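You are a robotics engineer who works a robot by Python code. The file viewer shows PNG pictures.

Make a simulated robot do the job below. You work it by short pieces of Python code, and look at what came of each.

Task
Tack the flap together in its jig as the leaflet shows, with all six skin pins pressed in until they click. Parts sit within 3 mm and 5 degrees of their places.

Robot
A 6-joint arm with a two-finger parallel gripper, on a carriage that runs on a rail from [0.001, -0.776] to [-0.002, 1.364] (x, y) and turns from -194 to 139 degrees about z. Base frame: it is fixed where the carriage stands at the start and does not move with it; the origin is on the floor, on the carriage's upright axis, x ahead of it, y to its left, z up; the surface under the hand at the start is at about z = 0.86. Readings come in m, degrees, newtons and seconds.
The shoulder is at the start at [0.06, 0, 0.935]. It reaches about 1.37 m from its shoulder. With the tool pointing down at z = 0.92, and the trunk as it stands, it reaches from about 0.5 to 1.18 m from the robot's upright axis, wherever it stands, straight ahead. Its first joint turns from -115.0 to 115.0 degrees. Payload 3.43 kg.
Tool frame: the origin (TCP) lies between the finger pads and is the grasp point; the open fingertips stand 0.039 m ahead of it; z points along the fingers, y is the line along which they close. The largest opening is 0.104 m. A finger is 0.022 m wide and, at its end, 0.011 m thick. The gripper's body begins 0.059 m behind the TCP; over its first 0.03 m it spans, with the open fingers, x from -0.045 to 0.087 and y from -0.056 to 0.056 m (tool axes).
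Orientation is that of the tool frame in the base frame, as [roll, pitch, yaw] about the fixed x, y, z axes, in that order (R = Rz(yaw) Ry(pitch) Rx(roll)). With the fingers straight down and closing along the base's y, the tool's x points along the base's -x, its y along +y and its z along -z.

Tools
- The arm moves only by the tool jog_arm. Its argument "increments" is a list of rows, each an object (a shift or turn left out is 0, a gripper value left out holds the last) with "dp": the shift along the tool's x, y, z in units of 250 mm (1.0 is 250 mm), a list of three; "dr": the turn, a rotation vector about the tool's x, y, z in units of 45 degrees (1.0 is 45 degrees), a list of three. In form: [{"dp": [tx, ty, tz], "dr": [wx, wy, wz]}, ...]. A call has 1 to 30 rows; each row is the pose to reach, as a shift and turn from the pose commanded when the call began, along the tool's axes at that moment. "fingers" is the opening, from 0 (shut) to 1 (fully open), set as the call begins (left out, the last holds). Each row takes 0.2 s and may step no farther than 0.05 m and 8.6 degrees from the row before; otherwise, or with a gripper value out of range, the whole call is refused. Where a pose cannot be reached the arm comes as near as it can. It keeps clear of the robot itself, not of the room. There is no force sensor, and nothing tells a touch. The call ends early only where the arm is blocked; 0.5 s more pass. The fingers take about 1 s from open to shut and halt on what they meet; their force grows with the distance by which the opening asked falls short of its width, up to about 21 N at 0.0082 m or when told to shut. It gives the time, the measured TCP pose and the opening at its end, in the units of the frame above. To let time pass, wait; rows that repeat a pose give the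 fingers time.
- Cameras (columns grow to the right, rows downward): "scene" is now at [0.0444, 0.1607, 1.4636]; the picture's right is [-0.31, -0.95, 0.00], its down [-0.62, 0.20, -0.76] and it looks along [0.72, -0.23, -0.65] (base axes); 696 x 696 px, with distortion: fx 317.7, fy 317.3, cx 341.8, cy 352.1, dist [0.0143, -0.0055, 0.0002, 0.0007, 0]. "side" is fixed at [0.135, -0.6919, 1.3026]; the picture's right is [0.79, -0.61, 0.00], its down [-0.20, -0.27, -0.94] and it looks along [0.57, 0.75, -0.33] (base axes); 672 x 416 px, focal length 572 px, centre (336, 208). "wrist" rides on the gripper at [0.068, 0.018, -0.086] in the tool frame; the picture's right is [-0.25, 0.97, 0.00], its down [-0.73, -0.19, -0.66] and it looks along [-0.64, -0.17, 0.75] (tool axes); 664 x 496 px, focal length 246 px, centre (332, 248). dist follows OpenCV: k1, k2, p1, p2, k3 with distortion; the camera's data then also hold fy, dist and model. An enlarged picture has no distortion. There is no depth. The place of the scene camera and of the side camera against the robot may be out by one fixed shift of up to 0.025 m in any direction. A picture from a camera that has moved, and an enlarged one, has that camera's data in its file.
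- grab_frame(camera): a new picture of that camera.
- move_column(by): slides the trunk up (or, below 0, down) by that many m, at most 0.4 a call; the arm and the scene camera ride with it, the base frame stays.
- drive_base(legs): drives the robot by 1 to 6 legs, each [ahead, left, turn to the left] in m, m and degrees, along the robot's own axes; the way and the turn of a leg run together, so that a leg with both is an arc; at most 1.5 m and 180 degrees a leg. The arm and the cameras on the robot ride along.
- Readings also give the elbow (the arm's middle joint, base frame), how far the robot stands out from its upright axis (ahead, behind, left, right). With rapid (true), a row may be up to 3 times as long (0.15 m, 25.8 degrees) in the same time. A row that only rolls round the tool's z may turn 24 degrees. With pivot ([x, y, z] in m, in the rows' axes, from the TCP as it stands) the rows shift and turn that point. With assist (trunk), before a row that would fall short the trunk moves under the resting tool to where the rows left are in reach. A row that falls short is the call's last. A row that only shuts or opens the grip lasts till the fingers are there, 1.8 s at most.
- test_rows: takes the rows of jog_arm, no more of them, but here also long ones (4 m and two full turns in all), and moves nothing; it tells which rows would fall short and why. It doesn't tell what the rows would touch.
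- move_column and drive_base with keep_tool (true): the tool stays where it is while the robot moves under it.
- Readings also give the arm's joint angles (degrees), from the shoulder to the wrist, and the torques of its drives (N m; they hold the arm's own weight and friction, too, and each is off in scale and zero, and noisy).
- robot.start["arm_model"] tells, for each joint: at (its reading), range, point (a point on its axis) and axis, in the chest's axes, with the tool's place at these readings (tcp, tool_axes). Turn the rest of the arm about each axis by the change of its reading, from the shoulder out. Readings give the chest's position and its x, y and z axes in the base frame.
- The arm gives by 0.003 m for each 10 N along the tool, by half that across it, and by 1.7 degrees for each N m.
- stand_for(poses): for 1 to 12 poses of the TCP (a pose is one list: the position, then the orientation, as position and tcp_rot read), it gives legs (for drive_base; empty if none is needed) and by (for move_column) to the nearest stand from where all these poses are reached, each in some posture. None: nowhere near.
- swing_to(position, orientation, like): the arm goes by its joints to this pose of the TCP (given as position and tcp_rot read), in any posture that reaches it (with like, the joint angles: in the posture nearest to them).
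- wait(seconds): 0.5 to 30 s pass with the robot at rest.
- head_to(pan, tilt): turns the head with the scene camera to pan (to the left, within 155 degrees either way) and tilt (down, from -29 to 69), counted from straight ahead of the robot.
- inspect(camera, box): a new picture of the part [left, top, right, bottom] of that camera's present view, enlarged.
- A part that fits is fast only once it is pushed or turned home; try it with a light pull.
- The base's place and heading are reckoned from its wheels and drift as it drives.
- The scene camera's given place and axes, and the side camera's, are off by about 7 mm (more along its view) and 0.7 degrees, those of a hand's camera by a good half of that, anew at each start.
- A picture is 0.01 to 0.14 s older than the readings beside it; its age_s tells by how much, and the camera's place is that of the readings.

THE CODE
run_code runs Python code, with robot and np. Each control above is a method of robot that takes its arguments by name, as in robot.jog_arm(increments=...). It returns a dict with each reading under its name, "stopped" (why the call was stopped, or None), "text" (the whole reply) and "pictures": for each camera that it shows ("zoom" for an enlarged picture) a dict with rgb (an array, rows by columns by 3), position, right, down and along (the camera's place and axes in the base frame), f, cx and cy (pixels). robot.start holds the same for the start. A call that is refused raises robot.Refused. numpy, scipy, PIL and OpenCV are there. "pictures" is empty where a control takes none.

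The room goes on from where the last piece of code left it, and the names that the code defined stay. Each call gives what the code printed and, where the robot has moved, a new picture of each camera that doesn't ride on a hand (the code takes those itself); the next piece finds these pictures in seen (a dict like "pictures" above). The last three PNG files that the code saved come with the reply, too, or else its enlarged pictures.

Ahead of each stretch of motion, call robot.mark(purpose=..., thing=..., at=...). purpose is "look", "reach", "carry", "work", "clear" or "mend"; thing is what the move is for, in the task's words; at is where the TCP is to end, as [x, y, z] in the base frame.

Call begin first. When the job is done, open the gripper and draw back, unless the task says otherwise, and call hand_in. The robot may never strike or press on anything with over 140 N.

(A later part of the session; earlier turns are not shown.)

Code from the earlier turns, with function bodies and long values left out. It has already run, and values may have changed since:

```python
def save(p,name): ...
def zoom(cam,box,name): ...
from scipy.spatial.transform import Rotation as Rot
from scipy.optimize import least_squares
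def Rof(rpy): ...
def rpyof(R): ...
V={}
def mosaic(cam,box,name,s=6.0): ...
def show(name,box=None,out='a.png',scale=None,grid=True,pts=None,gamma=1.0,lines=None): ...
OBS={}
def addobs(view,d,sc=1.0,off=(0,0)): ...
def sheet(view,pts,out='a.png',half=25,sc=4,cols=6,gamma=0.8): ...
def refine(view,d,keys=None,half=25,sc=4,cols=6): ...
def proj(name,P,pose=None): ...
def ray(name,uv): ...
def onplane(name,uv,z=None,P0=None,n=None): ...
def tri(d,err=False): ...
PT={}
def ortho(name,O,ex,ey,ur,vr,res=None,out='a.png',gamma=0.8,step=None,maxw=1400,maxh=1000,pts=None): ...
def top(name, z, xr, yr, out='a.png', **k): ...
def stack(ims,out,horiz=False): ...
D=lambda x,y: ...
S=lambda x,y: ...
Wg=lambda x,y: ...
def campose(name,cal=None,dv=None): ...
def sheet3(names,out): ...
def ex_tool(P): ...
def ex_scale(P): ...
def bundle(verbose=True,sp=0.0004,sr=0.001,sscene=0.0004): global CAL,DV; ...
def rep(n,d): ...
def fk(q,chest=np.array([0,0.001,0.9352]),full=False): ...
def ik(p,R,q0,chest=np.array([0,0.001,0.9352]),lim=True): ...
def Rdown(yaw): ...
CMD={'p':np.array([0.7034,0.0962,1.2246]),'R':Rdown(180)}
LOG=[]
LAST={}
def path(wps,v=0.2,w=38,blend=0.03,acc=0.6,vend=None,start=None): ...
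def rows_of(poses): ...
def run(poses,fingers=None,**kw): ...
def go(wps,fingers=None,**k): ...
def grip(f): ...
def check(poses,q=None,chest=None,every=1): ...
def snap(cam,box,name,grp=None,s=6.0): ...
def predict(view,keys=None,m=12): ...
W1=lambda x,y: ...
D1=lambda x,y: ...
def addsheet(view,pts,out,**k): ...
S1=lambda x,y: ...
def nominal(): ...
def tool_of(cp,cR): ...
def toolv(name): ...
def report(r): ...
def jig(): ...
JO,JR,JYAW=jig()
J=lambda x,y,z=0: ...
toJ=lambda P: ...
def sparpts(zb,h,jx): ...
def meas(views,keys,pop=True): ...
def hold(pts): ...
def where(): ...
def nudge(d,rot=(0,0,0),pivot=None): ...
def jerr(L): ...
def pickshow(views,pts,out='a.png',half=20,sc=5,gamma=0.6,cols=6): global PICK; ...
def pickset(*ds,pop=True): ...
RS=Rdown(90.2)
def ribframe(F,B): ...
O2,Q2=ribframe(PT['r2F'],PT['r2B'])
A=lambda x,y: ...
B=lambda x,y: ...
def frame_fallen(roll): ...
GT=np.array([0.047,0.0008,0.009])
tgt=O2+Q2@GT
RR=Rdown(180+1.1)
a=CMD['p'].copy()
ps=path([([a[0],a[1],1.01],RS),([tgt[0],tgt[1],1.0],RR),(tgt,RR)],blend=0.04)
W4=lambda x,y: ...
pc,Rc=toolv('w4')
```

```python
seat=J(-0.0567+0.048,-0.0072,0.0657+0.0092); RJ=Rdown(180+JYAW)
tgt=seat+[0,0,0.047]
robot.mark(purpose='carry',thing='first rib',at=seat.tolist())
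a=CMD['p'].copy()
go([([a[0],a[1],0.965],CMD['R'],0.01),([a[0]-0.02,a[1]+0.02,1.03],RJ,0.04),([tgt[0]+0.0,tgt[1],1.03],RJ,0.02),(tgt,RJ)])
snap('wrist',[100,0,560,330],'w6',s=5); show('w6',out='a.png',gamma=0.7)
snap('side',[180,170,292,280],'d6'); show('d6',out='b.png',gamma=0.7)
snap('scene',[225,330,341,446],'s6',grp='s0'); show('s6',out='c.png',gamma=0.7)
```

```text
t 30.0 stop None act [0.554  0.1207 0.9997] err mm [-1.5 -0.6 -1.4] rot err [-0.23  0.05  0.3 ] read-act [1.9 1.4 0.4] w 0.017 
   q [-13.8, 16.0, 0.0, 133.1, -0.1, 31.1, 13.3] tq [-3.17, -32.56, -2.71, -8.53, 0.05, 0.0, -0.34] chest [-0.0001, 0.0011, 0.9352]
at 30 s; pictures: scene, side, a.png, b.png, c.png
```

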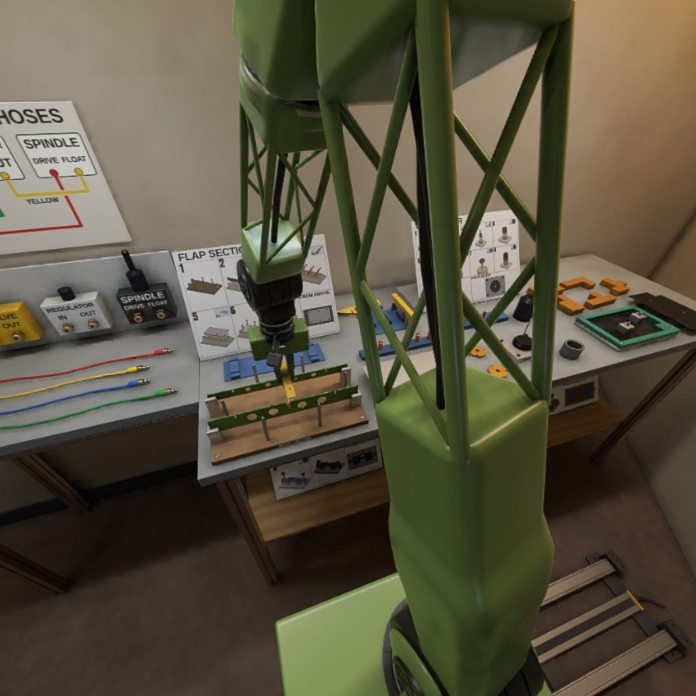

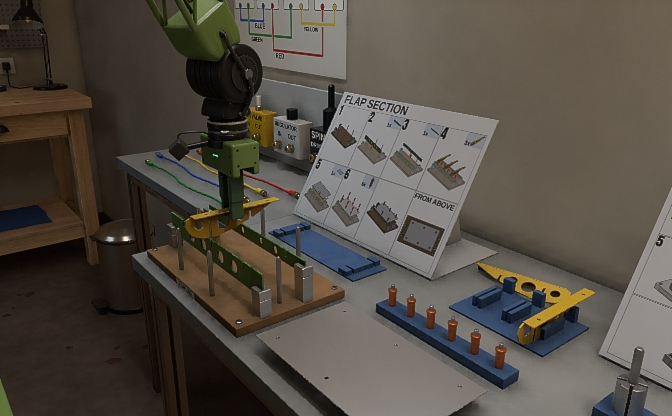

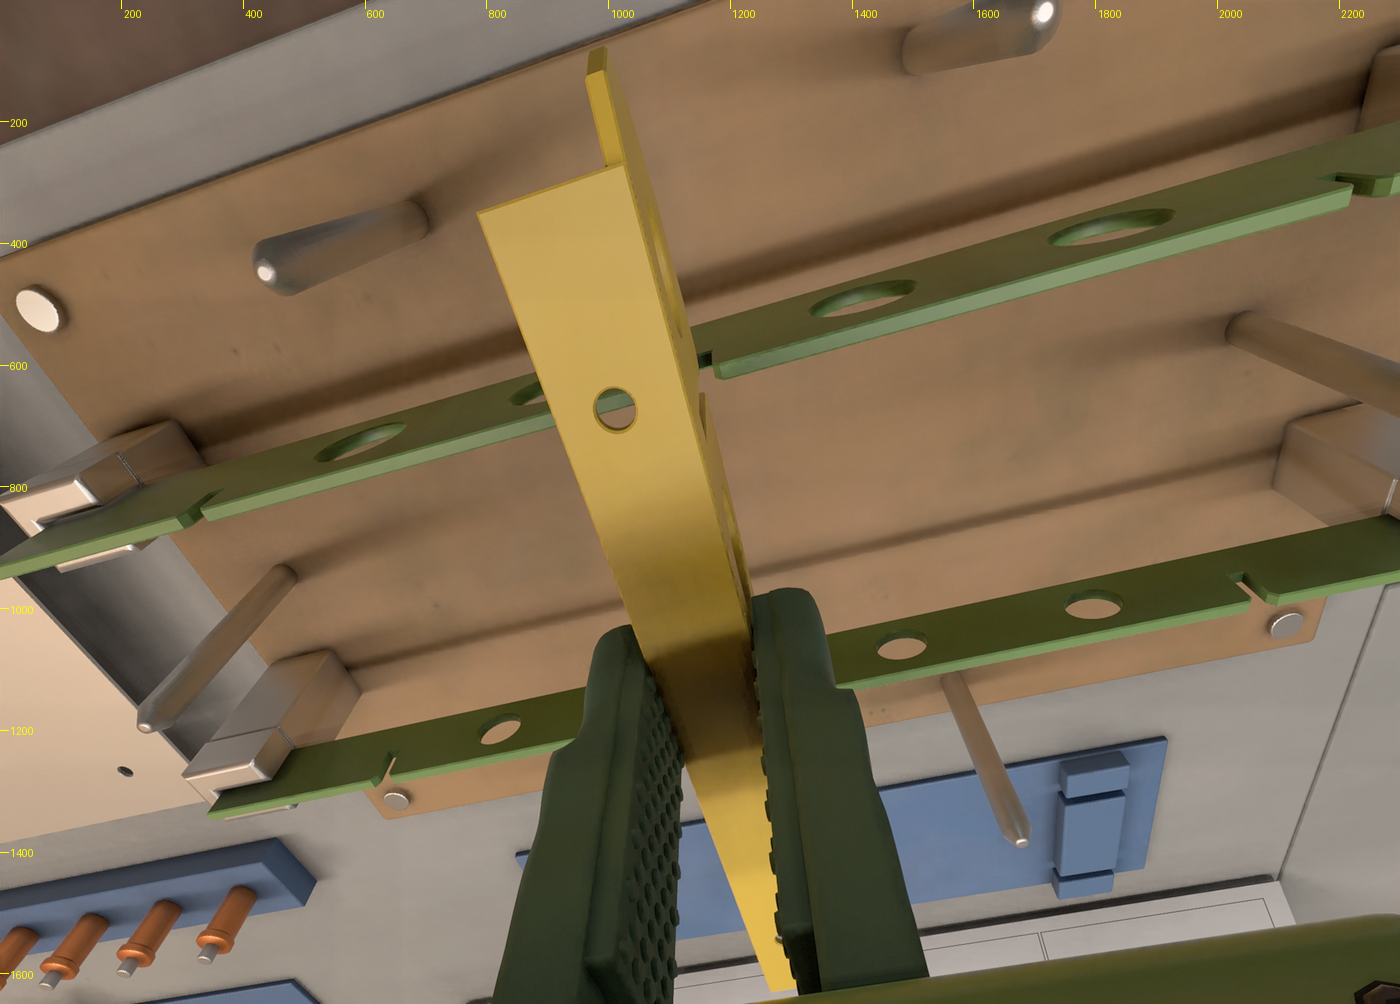

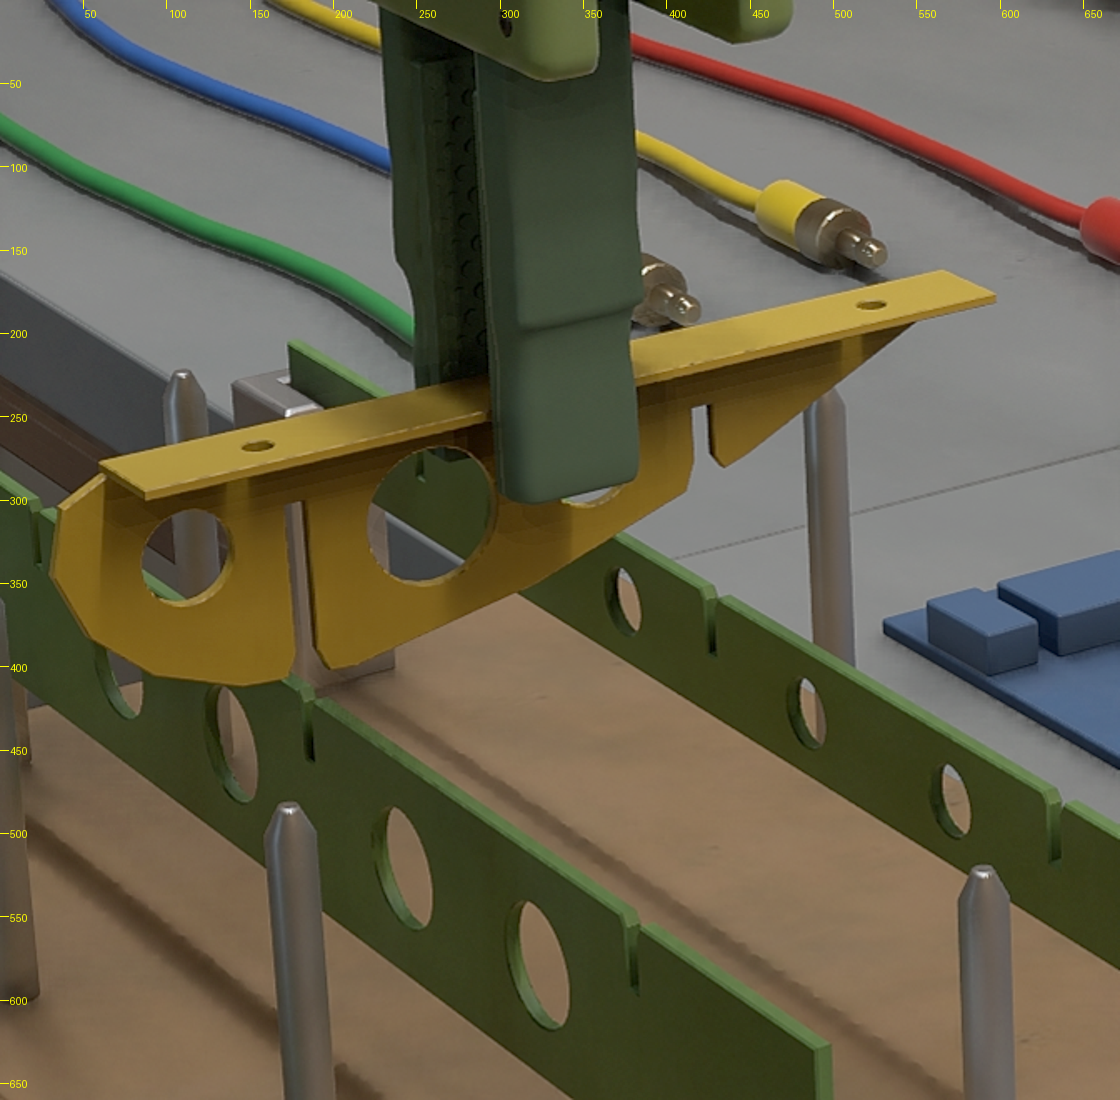

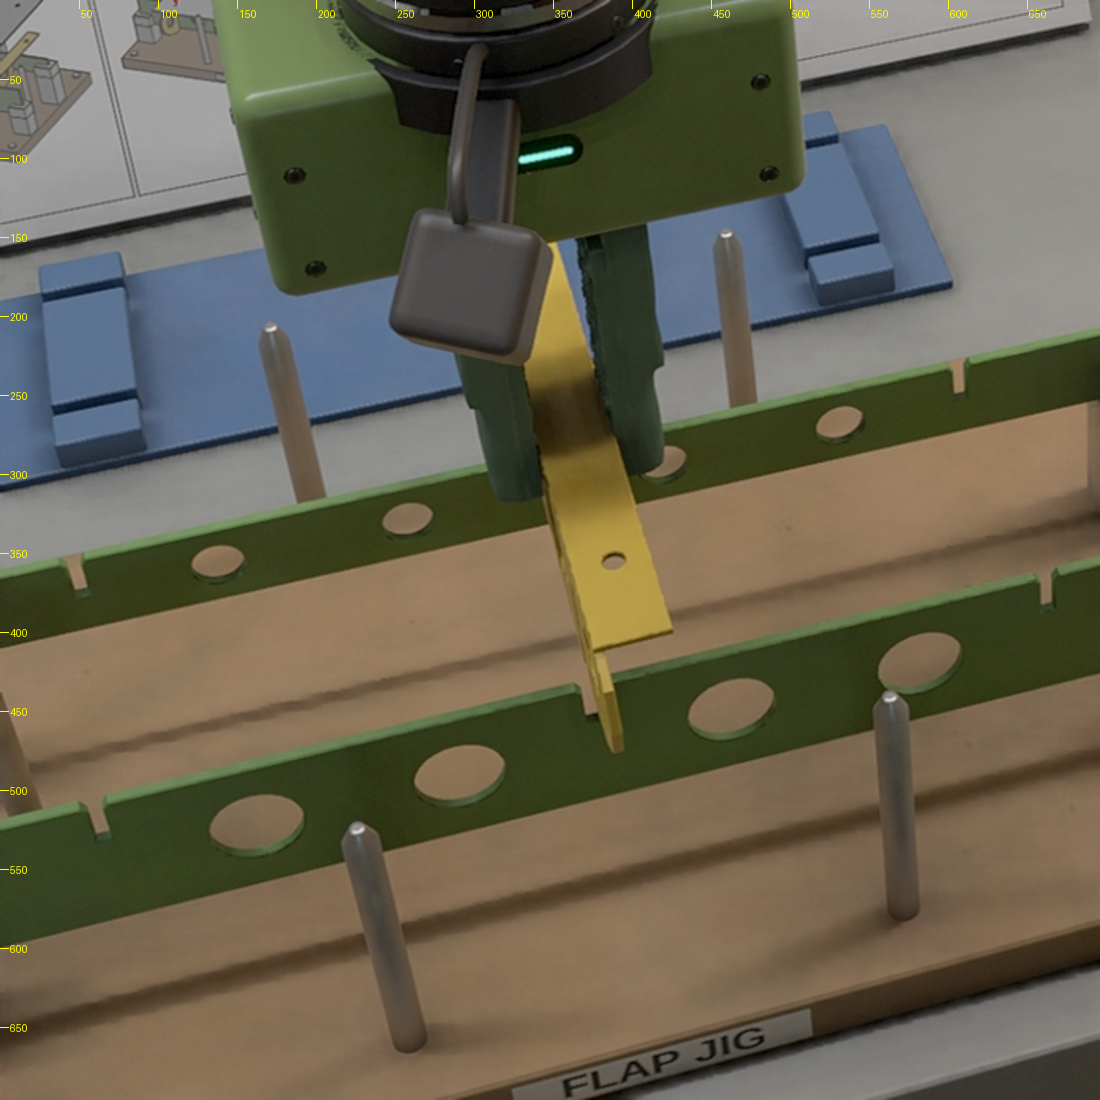

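```python
def addland(view,keys,out='a.png',half=30,sc=3.3333):
    OBS[view]=predict(view,keys); sheet(view,OBS[view],out,half=25,sc=4,gamma=0.7)
addland('w6',['scrFR','pFR','pFL','pR','pBL','scrBR','scrBL','hBL','pin1','pin2','pin3'])
show('w6',[700,20,1250,760],'b.png',gamma=0.8)
show('w6',[1150,1450,1400,1650],'c.png',gamma=0.8,scale=3)
```

```text
at 30 s; pictures: a.png, b.png, c.png
```

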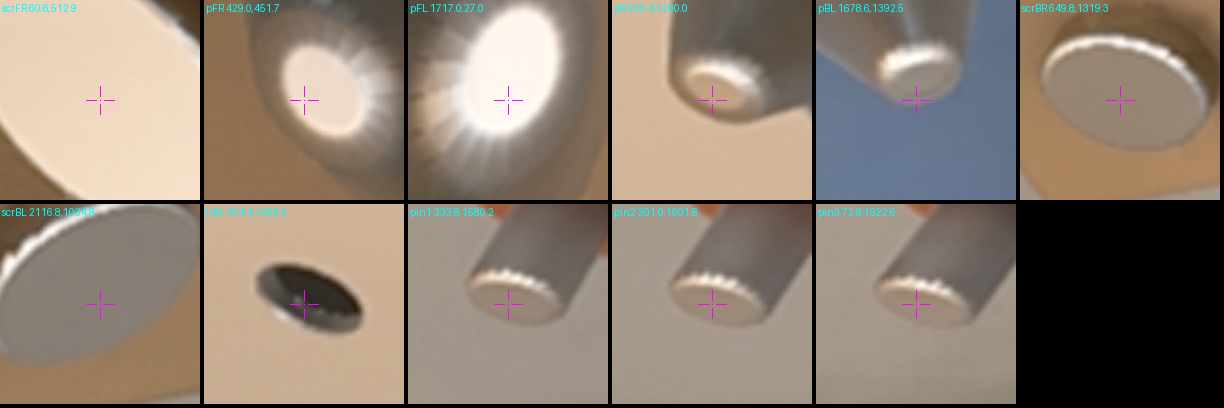

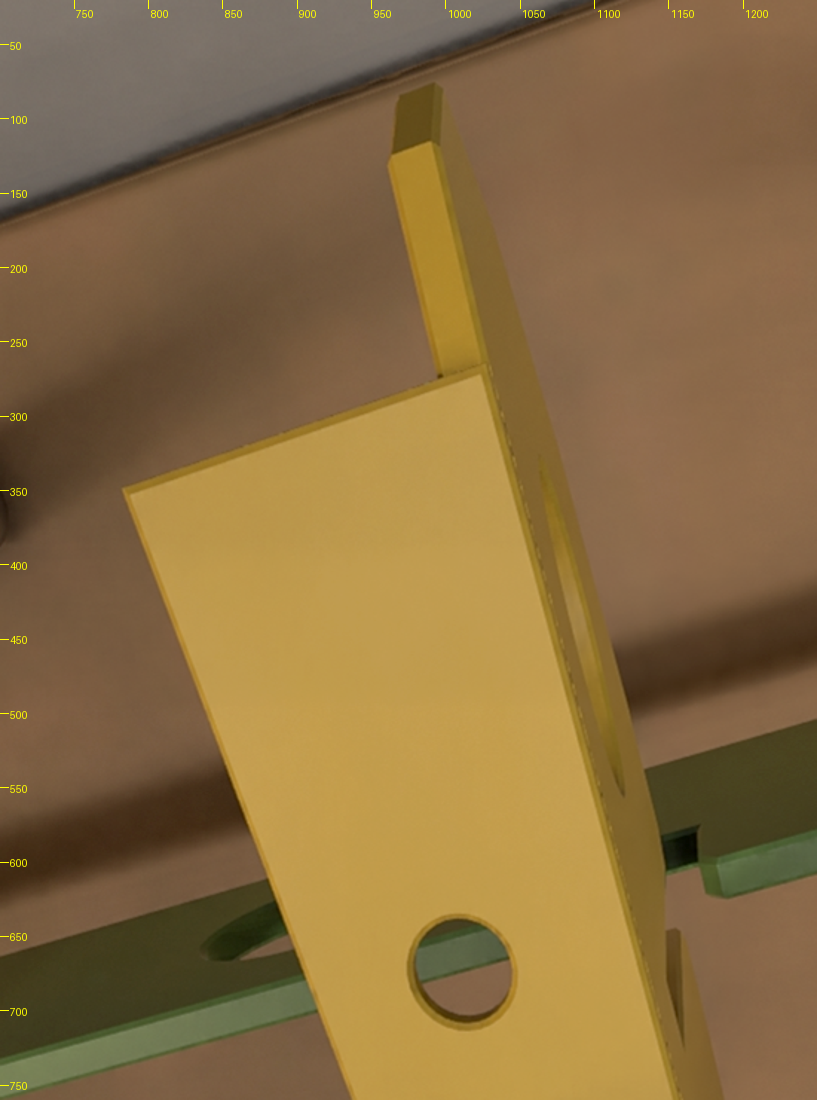

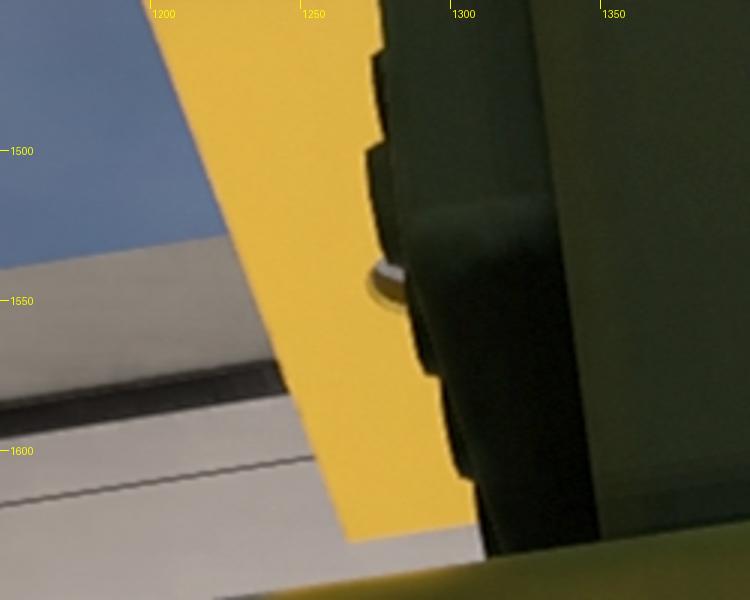

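```python
refine('w6',dict(pFR=(323,91),pFL=(511,72),pR=(715,94),pBL=(919,79),scrBR=(1124,94),hBL=(309,300),pin1=(514,301),pin2=(717,303),pin3=(923,305)))
OBS['w6']['scrFR']=np.array([62.4,510.9]);OBS['w6']['scrBL']=np.array([2114.,1028.4]); V['w6']['sig']=1.2
OBS['w4']={'r2F':np.array(W4(338,445)),'r2B':np.array(W4(523,1024))}; V['w4']['sig']=1.2
keys,sd=bundle(sp=0.0005,sr=0.0015)
JO,JR,JYAW=jig(); print(JO,JYAW)
b=lambda x,y:(700+x/1.4865,20+y/1.4865); d=lambda x,y:(x/1.6667,y/1.6667); s=lambda x,y:(x/1.5805,y/1.5805)
RO={'F':{'w6':b(462,972),'d6':d(258,446),'s6':s(613,560)},'cNf':{'w6':b(128,493),'d6':d(147,494),'s6':s(672,630)},'cNw':{'w6':b(482,373),'d6':d(100,463),'s6':s(592,648)},
'n1':{'w6':b(412,149),'d6':d(59,509),'s6':s(605,691)},'n2':{'w6':b(418,89),'d6':d(52,573),'s6':s(616,750)},'cTf':{'w6':(1150+349/3,1450+542/3),'d6':d(995,296)}}
X={}
for k,o in RO.items():
    X[k],e=tri(o,1); print(k,toJ(X[k])*1000,np.array(e))
```

```text
wrist [-1.7456  0.7443 -7.7367] [0.4522 0.0757 0.0328] sd [0.41 0.61 0.64]
scene [  3.6262 -11.8898  -3.477 ] [ 0.0787 -0.0069 -0.2416] sd [1.16 1.21 0.99]
side [ 10.9111 -13.7408  -2.1069] [-0.178   0.0372 -0.3392] sd [1.57 1.04 0.92]
w0 rms 0.40 [] [-0.32  0.36 -0.38] [-0.04  0.02 -0.  ]
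s0 rms 0.52 [] [ 0.   -0.01  0.01] [-0. -0.  0.]
d0 rms 0.39 []  
dg rms 0.95 []  
sg rms 0.40 [] [ 0.   -0.01  0.01] [-0. -0.  0.]
wg rms 0.59 [] [-0.32  0.36 -0.38] [-0.04  0.02 -0.  ]
w1 rms 0.36 [] [ 0.05 -0.15  0.02] [0.04 0.01 0.05]
d1 rms 0.18 []  
s1 rms 0.23 [] [ 0.   -0.01  0.01] [-0. -0.  0.]
w6 rms 0.55 [] [ 0.06 -0.09  0.34] [ 0.08 -0.03 -0.04]
w4 rms 0.09 [] [ 0.06 -0.32  0.07] [-0.02 -0.01 -0.01]
[0.5641 0.1286 0.8792] 0.31832882790892547
F [-57.927   -9.1906 113.2645] [0.16 0.2  0.05]
cNf [-80.8912 -17.2396 112.613 ] [0.07 0.22 0.17]
cNw [-81.0316  -0.2839 112.9124] [0.1  0.05 0.12]
n1 [-88.8229  -1.1671 107.2506] [0.27 0.13 0.32]
n2 [-92.0149  -1.178   95.1922] [0.72 1.75 2.15]
cTf [ 78.5731 -15.9469 112.9171] [0.03 0.03]
at 30 s; pictures: none, as the robot has not moved
```

```python
for n,uv,jx in [('front mid',s(591,712),-0.0489),('front L',s(101,836),-0.0489),('front R',s(1047,606),-0.0489),('rear L',s(81,594),0.0276),('rear R',s(959,394),0.0276)]:
    print(n,toJ(onplane('s6',uv,P0=J(jx,0),n=JR[:,0]))*1000)
RM={'F':(0,0,0),'B':(115.9,0,0),'cNf':(-23.0,-7.9,-0.2),'cNw':(-23.0,9.1,-0.2),'cTf':(136.5,-7.9,-0.2),'cTw':(136.5,9.1,-0.2),'n1':(-30.8,8.1,-5.8)}
RM={k:np.array(v)/1000 for k,v in RM.items()}
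def fitpose(model,obs,O,Q,verbose=True,prior=None):
    def f(x):
        R=Q@Rot.from_rotvec(x[3:]).as_matrix(); r=[]
        for k,o in obs.items():
            P=O+x[:3]+R@model[k]
            for n,uv in o.items():
                p,_=campose(n); r+=list((proj(n,P)-uv)*np.linalg.norm(P-p)/V[n]['f']*1000)
        r+=list(x*(0.01 if prior is None else np.array(prior)))
        return np.array(r)
    s_=least_squares(f,np.zeros(6),x_scale=0.001); x=s_.x
    if verbose: print('fit rms mm %.2f max %.2f'%(np.sqrt((s_.fun[:-6]**2).mean()),np.abs(s_.fun[:-6]).max()))
    return O+x[:3],Q@Rot.from_rotvec(x[3:]).as_matrix()
def ribreport(O,Q):
    print('rib origin J',(toJ(O)*1000).round(2),'rpy vs jig',rpyof(JR.T@Q).round(2))
    pts={'fMouth':O+Q@[0.0093,0.0081,-0.043],'fEnd':O+Q@[0.0093,0.0081,-0.0135],'rMouth':O+Q@[0.0857,0.0081,-0.026],'rEnd':O+Q@[0.0857,0.0081,-0.0135]}
    hold(pts); where()
RO.pop('n2')
O,Q=fitpose(RM,RO,X['F'],JR); ribreport(O,Q); RIBT=((O-toolv('w6')[0])@toolv('w6')[1],toolv('w6')[1].T@Q)
a=nudge([0.0015,0.0006,-0.003],(0,0,-0.35)); b_=(a[0]+[0,0,-0.029],a[1])
go([a+(0.002,),b_],v=0.035,acc=0.3); where()
snap('wrist',[100,0,560,330],'w7',s=5); show('w7',out='a.png',gamma=0.7)
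snap('side',[180,170,292,280],'d7'); show('d7',out='b.png',gamma=0.7)
```

```text
front mid [-48.9      0.1418  55.8637]
front L [-48.9    110.2062  54.1591]
front R [ -48.9    -109.9693   54.2533]
rear L [ 27.6    109.8084  53.2315]
rear R [  27.6    -110.0299   54.4605]
fit rms mm 0.14 max 0.38
rib origin J [-57.96  -9.18 113.05] rpy vs jig [ 0.95 -0.09  0.47]
   fMouth [-48.7  -0.3  70.2]  fEnd [-48.7  -0.8  99.7]  rMouth [27.7  0.1 87.3]  rEnd [27.7 -0.1 99.8]
t 31.9 stop None act [0.5555 0.1214 0.9697] err mm [-1.6 -0.5  0.6] rot err [0.01 0.03 0.17] read-act [ 2.5  0.2 -1.1] w 0.017 
   q [-13.8, 18.6, 0.0, 134.7, -0.1, 26.7, 13.9] tq [-2.98, -33.17, -3.28, -7.31, -0.03, -0.21, -0.24] chest [-0.0001, 0.0011, 0.9352]
   fMouth [-47.1   0.9  40.2]  fEnd [-47.2   0.3  69.7]  rMouth [29.3  0.6 57.3]  rEnd [29.2  0.3 69.8]
at 32 s; pictures: scene, side, a.png, b.png
```

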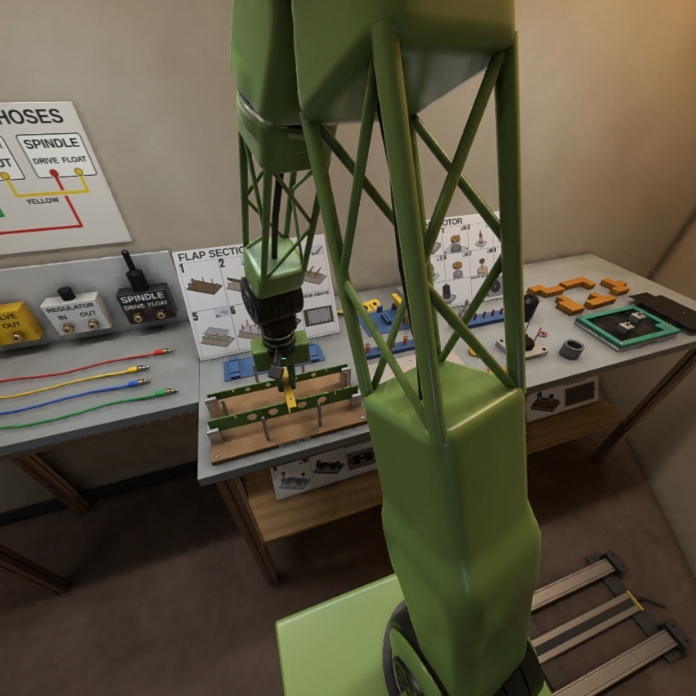

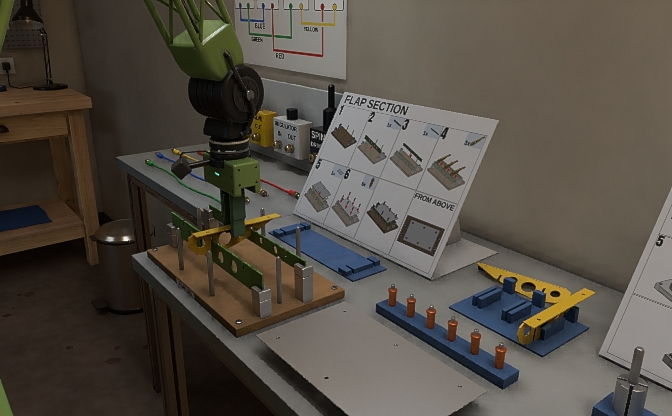

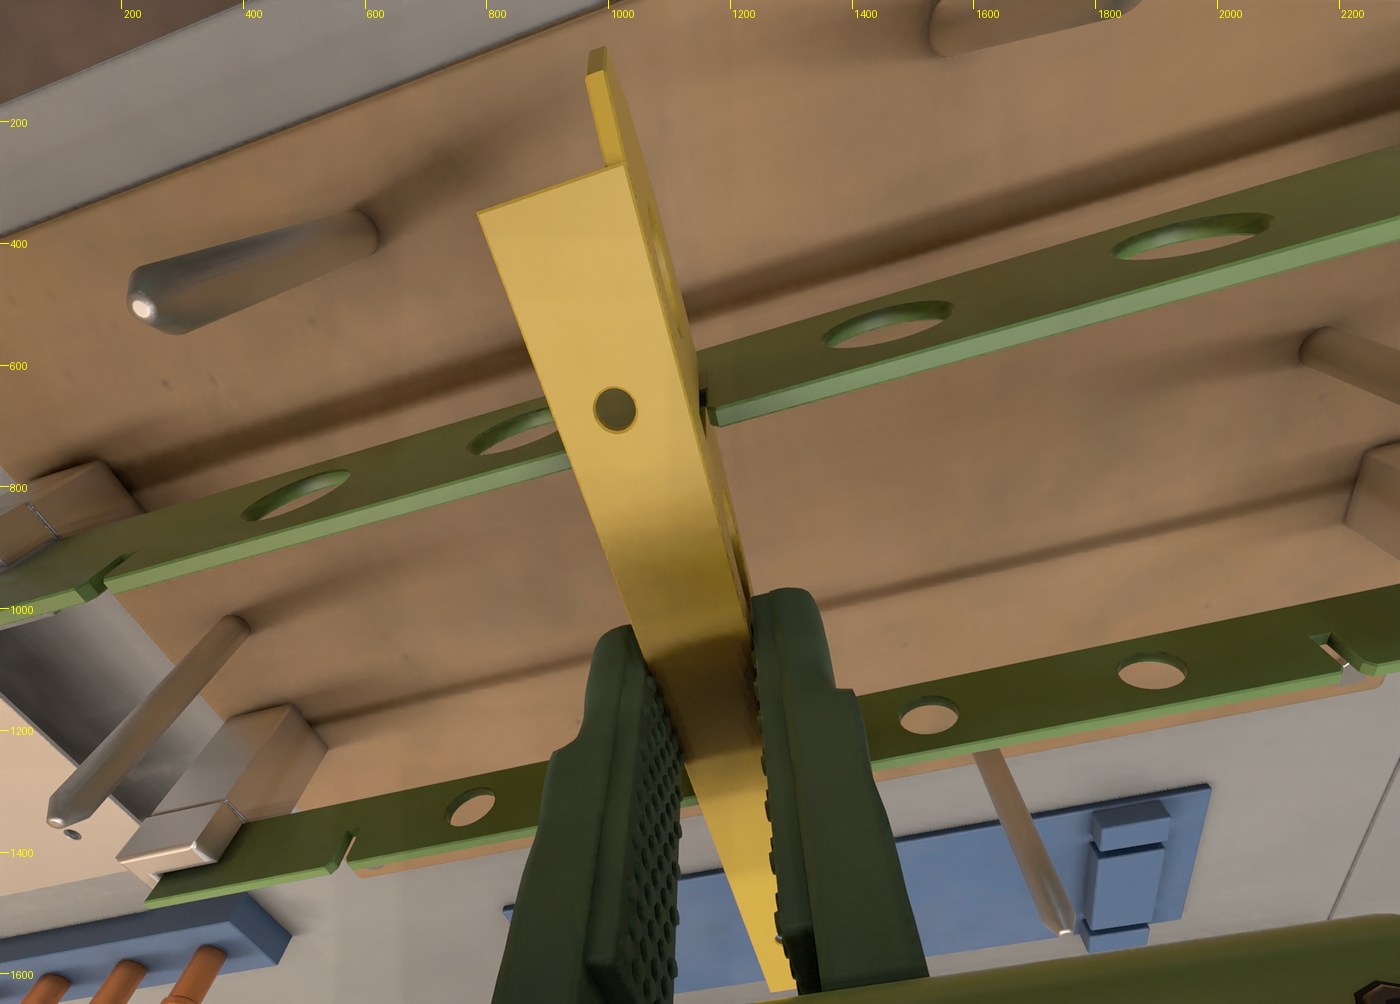

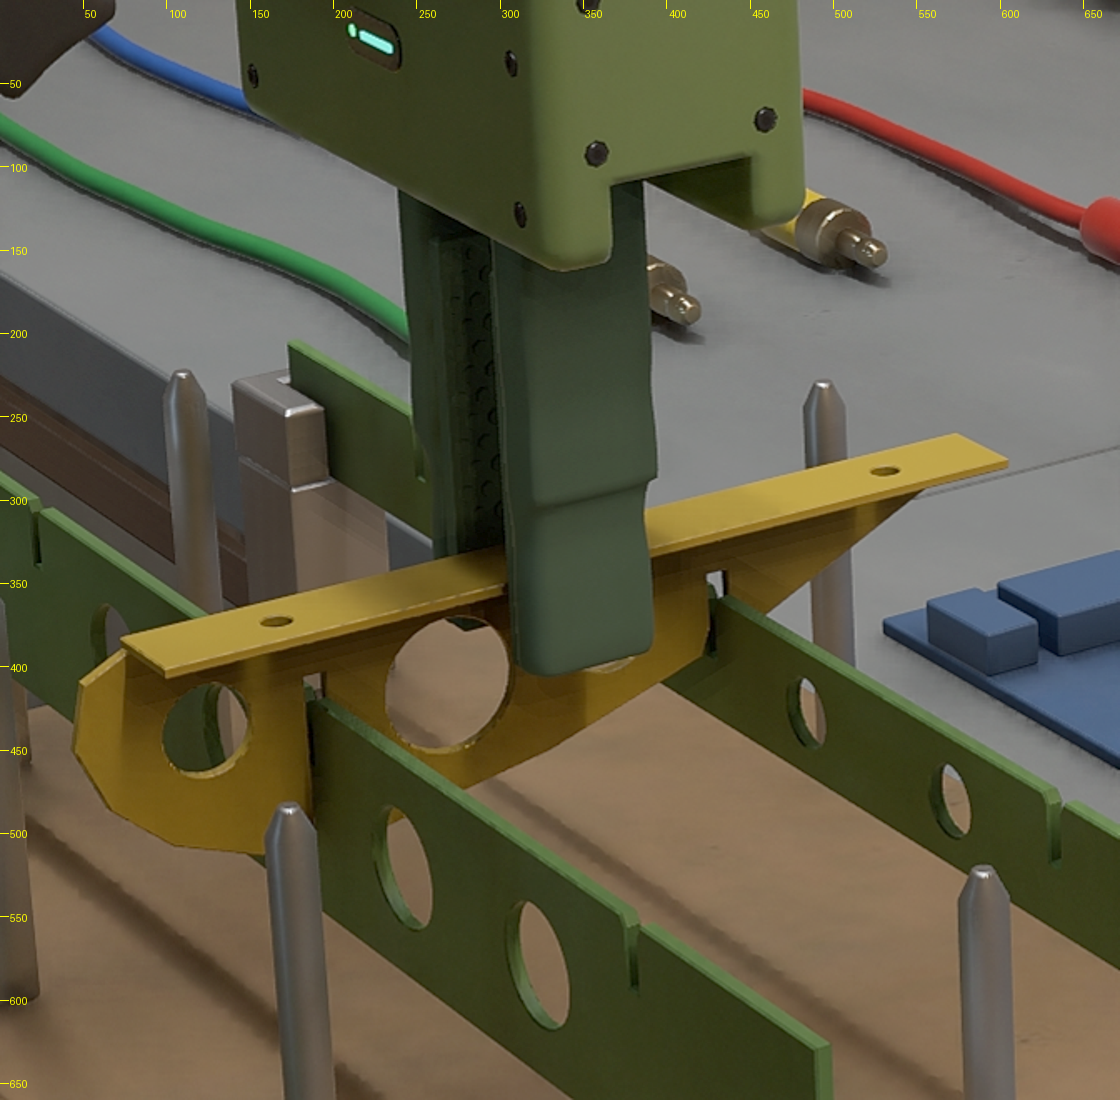

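```python
o=where(); piv=(o['fEnd']+o['rEnd'])/2
robot.mark(purpose='work',thing='first rib',at=(CMD['p']+[0,0,-0.0175]).tolist())
go([nudge([0,-0.0002,-0.0195],(-0.9,0,0),piv)],v=0.025,acc=0.3); where()
snap('side',[180,190,292,280],'d7'); snap('scene',[225,330,341,446],'s7',grp='s0')
seatO=J(-0.0567,-0.008,0.0657)
pickshow(['s7','d7'],{k:seatO+JR@RM[k] for k in ('F','cNf','cNw','B','cTf')}); show('d7',out='b.png',gamma=0.7)
```

```text
fMouth [-47.1   0.9  40.2]  fEnd [-47.2   0.3  69.7]  rMouth [29.3  0.6 57.3]  rEnd [29.2  0.3 69.8]
t 33.3 stop None act [0.5555 0.1217 0.9543] err mm [-1.5 -0.3  4.6] rot err [-0.25 -0.16  0.02] read-act [2.3 1.  0.8] w 0.017 
   q [-14.3, 20.1, 0.0, 135.5, -2.5, 24.7, 16.5] tq [-3.82, -28.1, -3.71, -3.27, 0.17, -0.11, -0.6] chest [-0.0004, 0.0011, 0.9355]
   fMouth [-46.9   0.3  24.5]  fEnd [-47.    0.3  54. ]  rMouth [29.4  0.1 41.9]  rEnd [29.4  0.1 54.4]
at 33 s; pictures: scene, side, a.png, b.png
```

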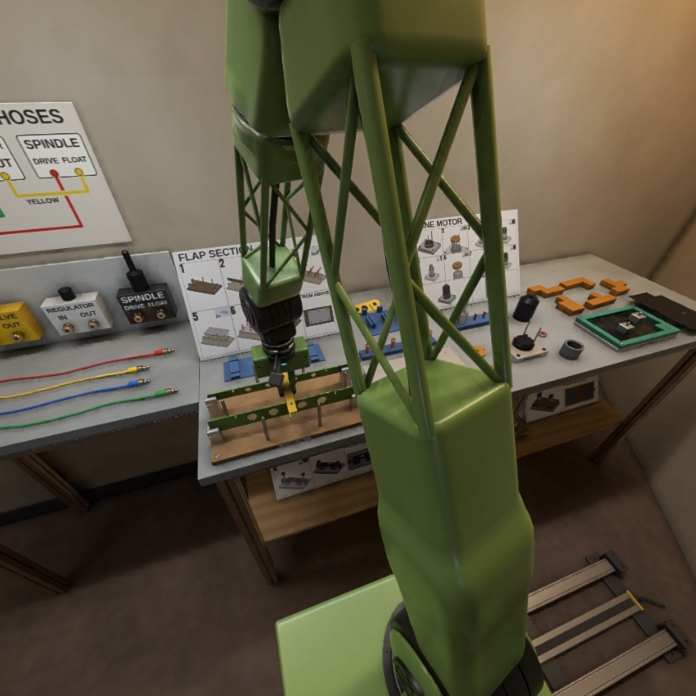

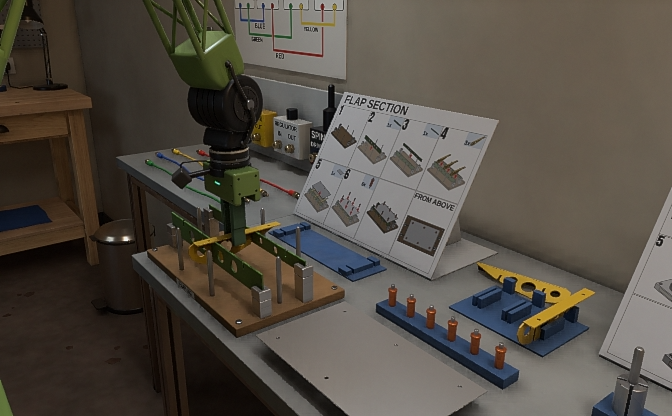

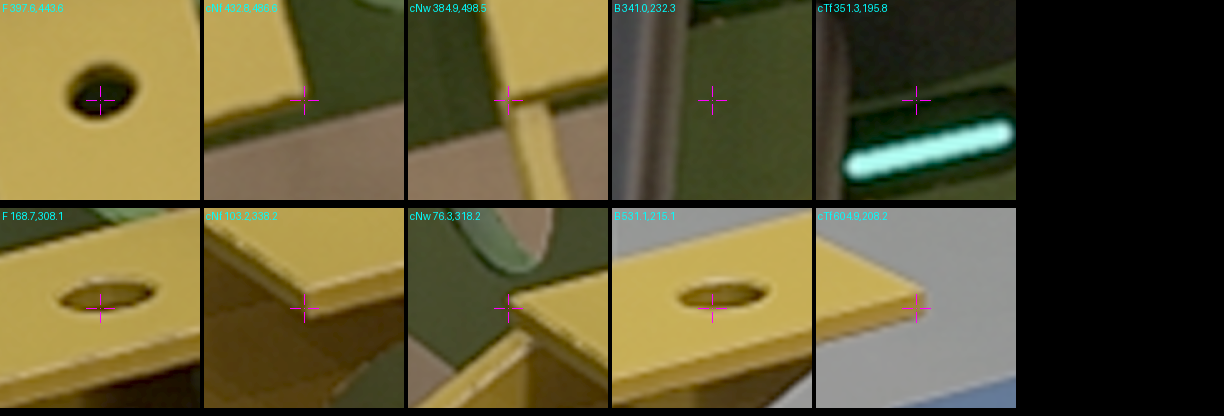

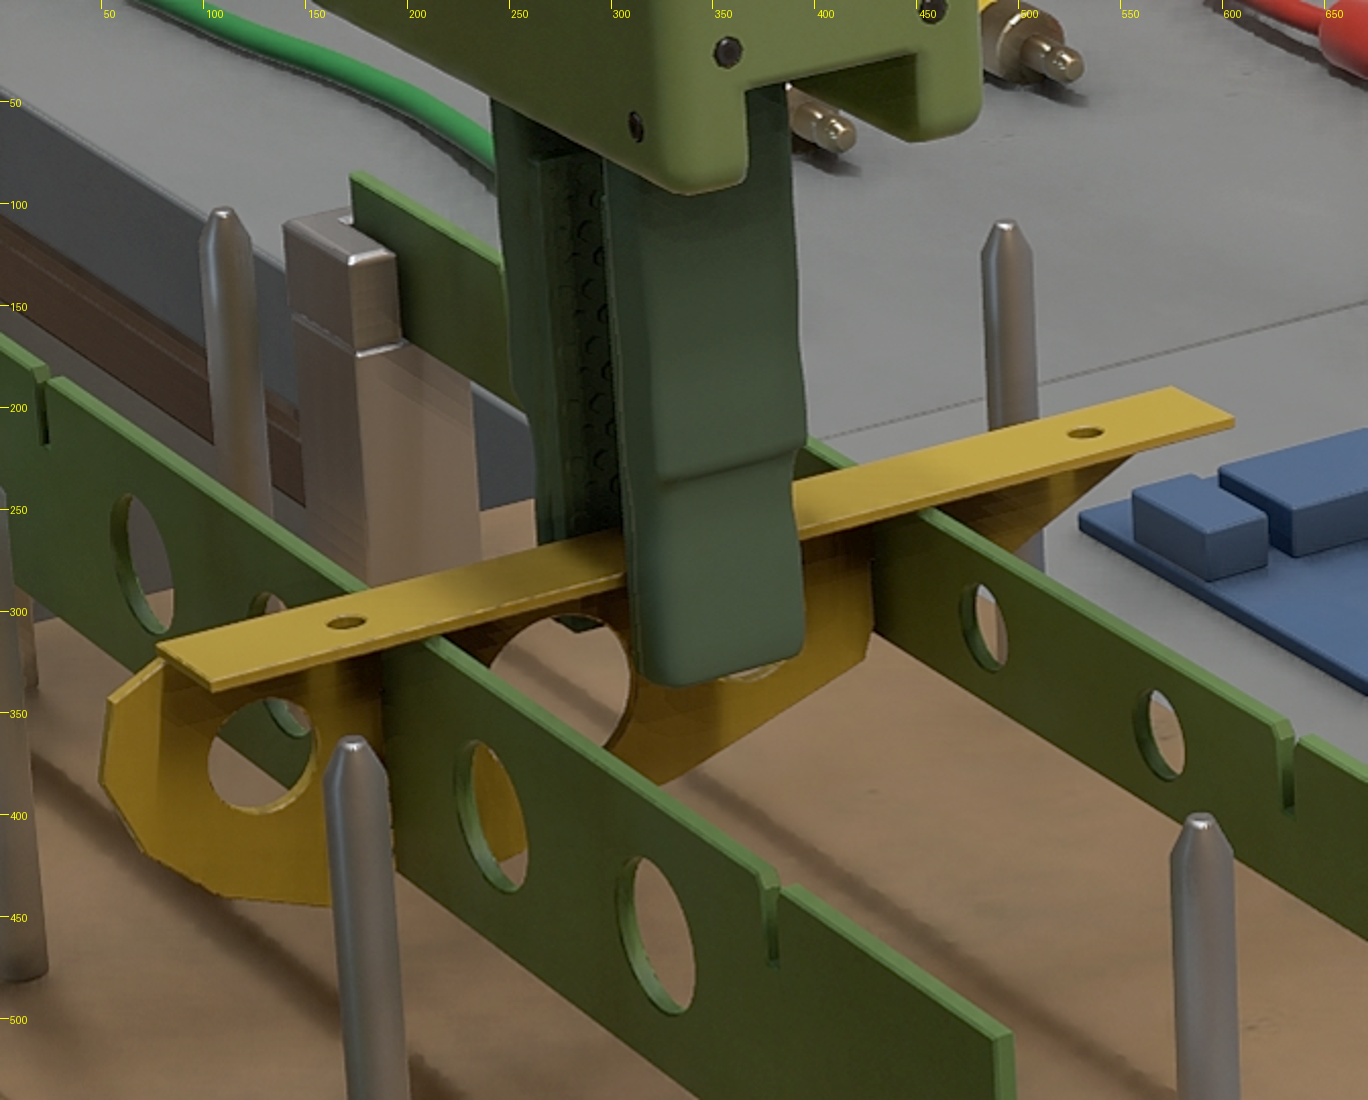

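```python
m=pickset(dict(F=(102,92),cNf=(307,93),cNw=(509,95)),dict(F=(107,296),cNf=(308,292),cNw=(513,298)))
robot.mark(purpose='clear',thing='first rib',at=(CMD['p']+[0,0,0.05]).tolist())
run([(CMD['p']+[0,0,0.003],CMD['R']),(CMD['p']+[0,0,0.005],CMD['R'])],fingers=0.34)
O3,Q3=ribframe(PT['r3F'],PT['r3B'])
tgt=O3+Q3@GT+[-0.0005,-0.0003,0]; RR=Rdown(180+1.05)
robot.mark(purpose='reach',thing='second rib',at=tgt.tolist())
a=CMD['p'].copy()
go([([a[0],a[1],1.01],CMD['R']),([tgt[0],tgt[1],0.99],RR),(tgt,RR)],blend=0.04)
snap('wrist',[200,0,480,330],'w8',s=5); show('w8',out='a.png',gamma=0.7)
```

```text
F J [-56.4284  -8.2463  66.342 ] [0.1 0.1]
cNf J [-79.65   -16.1713  66.3755] [0.17 0.17]
cNw J [-79.5219   0.9667  65.9869] [0.13 0.13]
t 34.1 stop None act [0.5569 0.1217 0.9548] err mm [-0.1 -0.3  0.1] rot err [-0.1  -0.09  0.06] read-act [ 0.7  1.8 -0.2] w 0.0351 
   q [-14.2, 19.9, 0.0, 135.4, -2.2, 24.8, 16.3] tq [-3.22, -35.13, -4.16, -6.27, -0.21, -0.03, -0.23] chest [-0.0001, 0.0011, 0.9351]
t 37.7 stop None act [ 0.8161 -0.2953  0.9891] err mm [-15.6  25.1  71. ] rot err [-0.17  0.12  0.12] read-act [-0.2  1.3 -2.1] w 0.0351 
   q [21.2, 35.2, 0.0, 96.2, -0.2, 48.7, -22.3] tq [-2.41, -55.03, -2.63, -11.37, -0.11, 0.16, -0.2] chest [-0.0002, 0.0013, 0.9353]
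at 38 s; pictures: scene, side, a.png
```

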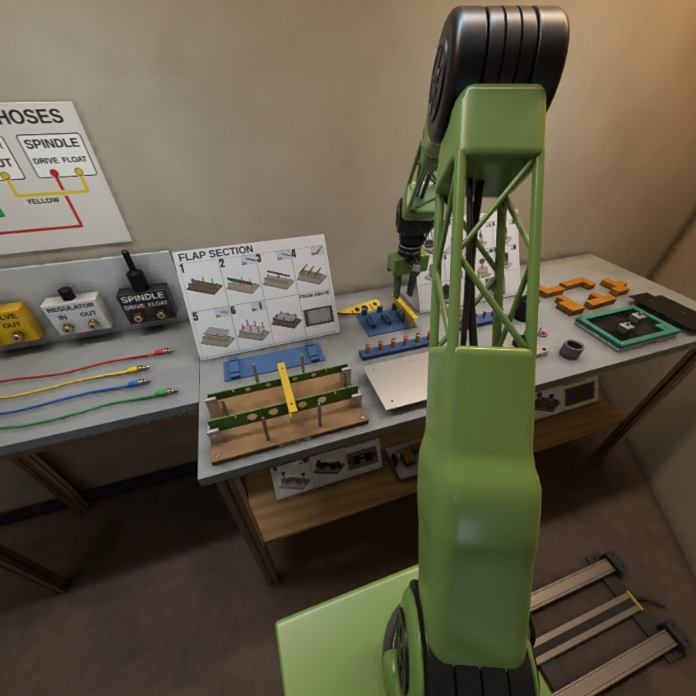

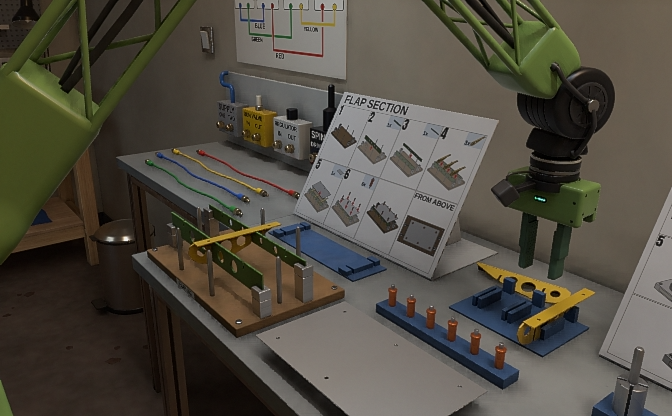

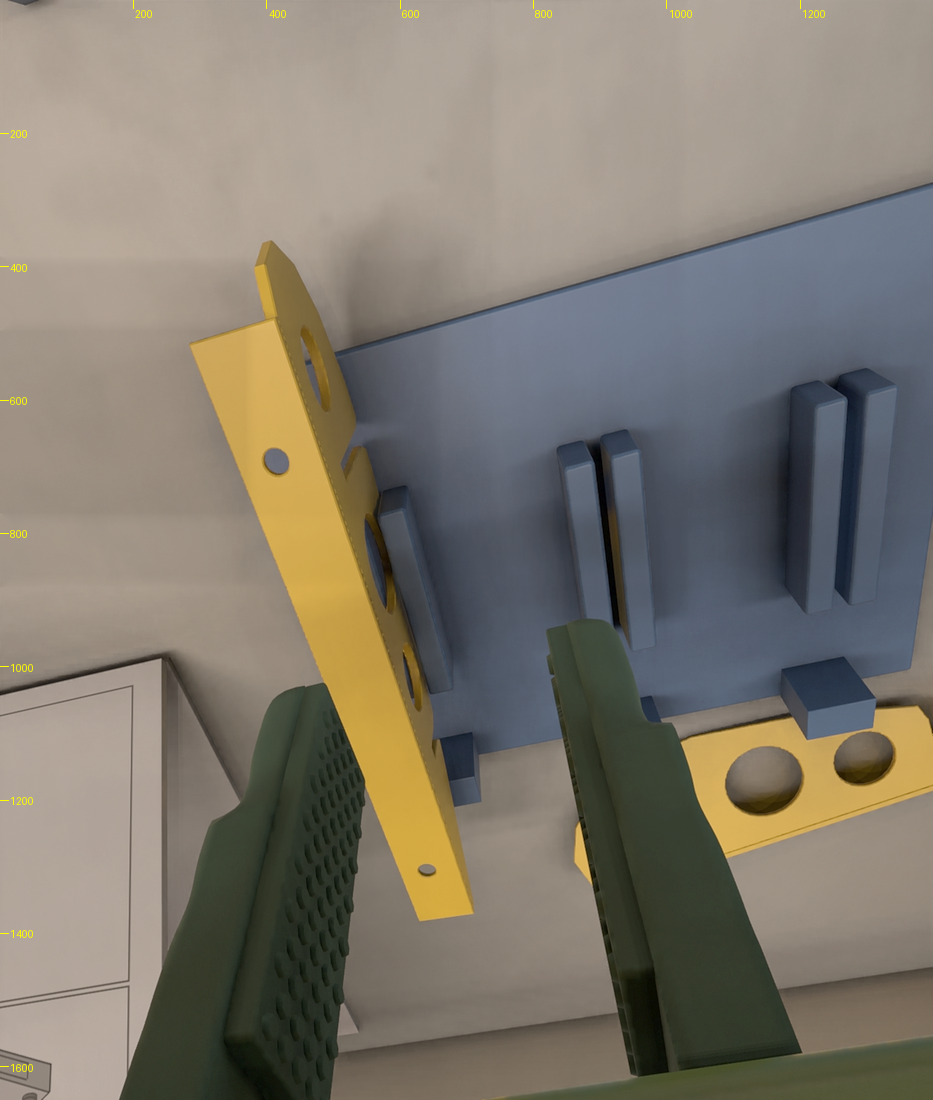

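```python
print(LAST['text'])
ps=path([([a[0],a[1],1.01],LOG[-2][1]),([tgt[0],tgt[1],0.99],RR),(tgt,RR)],blend=0.04,start={'p':a,'R':LOG[-2][1]})
for i,(p,R) in enumerate(ps): print(i,p)
```

```text
clock: 37.7
position: [0.8159, -0.294, 0.987]
tcp_rot: [-179.8, -0.2, -178.8]
gripper_width: 0.0351
joint angles: [21.2, 35.2, 0.0, 96.2, -0.2, 48.7, -22.3]
joint torques: [-2.41, -55.03, -2.63, -11.37, -0.11, 0.16, -0.2]
elbow: [0.4685, -0.1584, 1.4715]
out of reach, approached as far as the arm can: row 16 (row 16: the arm would meet the robot's body; short by 0.028 m and 0.0 degrees)
joints allow a turn about the tool's z of: [190.0, -150.0]
trunk travel left (down, up): [-0.55, 0.44]
robot x, y, heading: [0.0017, 0.001, 0.2]
stands out: [0.887, 0.256, 1.594, 1.006]
chest position: [-0.0002, 0.0013, 0.9353]
chest axes: [[1.0, 0.0002, 0.0001], [-0.0002, 1.0, -0.0001], [-0.0001, 0.0001, 1.0]]
head pan, tilt: [-18.0, 40.6]
0 [0.5571 0.122  0.9611]
1 [0.5575 0.1213 0.9804]
2 [0.567  0.106  1.0053]
3 [0.5871 0.0736 1.0078]
4 [0.6075 0.0408 1.0063]
5 [0.6278 0.008  1.0048]
6 [ 0.6482 -0.0248  1.0034]
7 [ 0.6686 -0.0576  1.0019]
8 [ 0.6889 -0.0904  1.0004]
9 [ 0.7093 -0.1232  0.9989]
10 [ 0.7297 -0.156   0.9974]
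11 [ 0.75   -0.1888  0.9959]
12 [ 0.7704 -0.2216  0.9945]
13 [ 0.7907 -0.2544  0.993 ]
14 [ 0.8111 -0.2872  0.9915]
15 [ 0.8286 -0.3153  0.975 ]
16 [ 0.8317 -0.3203  0.9438]
17 [ 0.8317 -0.3203  0.9245]
18 [ 0.8317 -0.3203  0.9181]
at 38 s; pictures: none, as the robot has not moved
```

```python
CMD['p']=np.array([0.8158,-0.2949,0.9882]); CMD['R']=RR
def test(poses): 
    return robot.test_rows(increments=rows_of(poses))['text']
print(test([(tgt,RR)]))
for p in ([0.83,-0.29,0.92],[0.69,-0.25,0.92],[0.69,-0.21,0.92],[0.69,-0.33,0.92],[0.55,-0.33,1.0],[0.9,-0.4,1.0],[0.69,-0.33,1.1]):
    print(p,ik(np.array(p),RR,LAST['joint angles'])[0].round(0),test([(np.array(p),RR)]))
P6=lambda p,R:[float(x) for x in p]+[float(x) for x in rpyof(R)]
print(robot.stand_for(poses=[P6(tgt,RR)])['text'])
```

```text
would fall short: row 1 (row 1: the arm would meet the robot's body; short by 0.075 m and 0.0 degrees; no clear posture reaches the last pose from here; it does with the tool turned by [-15.0, 0.0, 0.0] degrees about the base axes; with assist the robot looks for a place from which the rows are in reach)
[0.83, -0.29, 0.92] [ 21.  39.   0.  97.   0.  43. -22.] every row is in reach
[0.69, -0.25, 0.92] [ 22.  31.   0. 117.   0.  32. -23.] would fall short: row 1 (row 1: the arm would meet the robot's body; short by 0.135 m and 0.0 degrees; no clear posture reaches the last pose from here; it does with the tool turned by [-15.0, 0.0, 0.0] degrees about the base axes; with assist the robot looks for a place from which the rows are in reach)
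[0.69, -0.21, 0.92] [ 19.  30.   0. 119.   0.  31. -20.] every row is in reach
[0.69, -0.33, 0.92] [ 28.  33.   0. 113.   0.  34. -29.] would fall short: row 1 (row 1: the arm would meet the robot's body; short by 0.147 m and 0.0 degrees; no clear posture reaches the last pose from here; it does with the tool turned by [-30.0, -1.0, 0.0] degrees about the base axes; with assist the robot looks for a place from which the rows are in reach)
[0.55, -0.33, 1.0] [ 34.  21.   0. 124.   0.  35. -35.] would fall short: row 1 (row 1: the arm would meet the robot's body; short by 0.268 m and 0.0 degrees; no clear posture reaches the last pose from here; with assist the robot looks for a place from which the rows are in reach)
[0.9, -0.4, 1.0] [ 26.  44.   0.  76.   0.  60. -27.] would fall short: row 1 (row 1: the arm would meet the robot's body; short by 0.135 m and 0.0 degrees; no clear posture reaches the last pose from here; it does with the tool turned by [-30.0, -1.0, 0.0] degrees about the base axes; with assist the robot looks for a place from which the rows are in reach)
[0.69, -0.33, 1.1] [ 28.  23.   0. 103.   0.  53. -29.] would fall short: row 1 (row 1: the arm would meet the robot's body; short by 0.172 m and 0.0 degrees; no clear posture reaches the last pose from here; it does with the tool turned by [-30.0, -1.0, 0.0] degrees about the base axes; with assist the robot looks for a place from which the rows are in reach)
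legs: [[0.0001, -0.0737, 0.0]]
by: 0.0
at 38 s; pictures: scene, side
```

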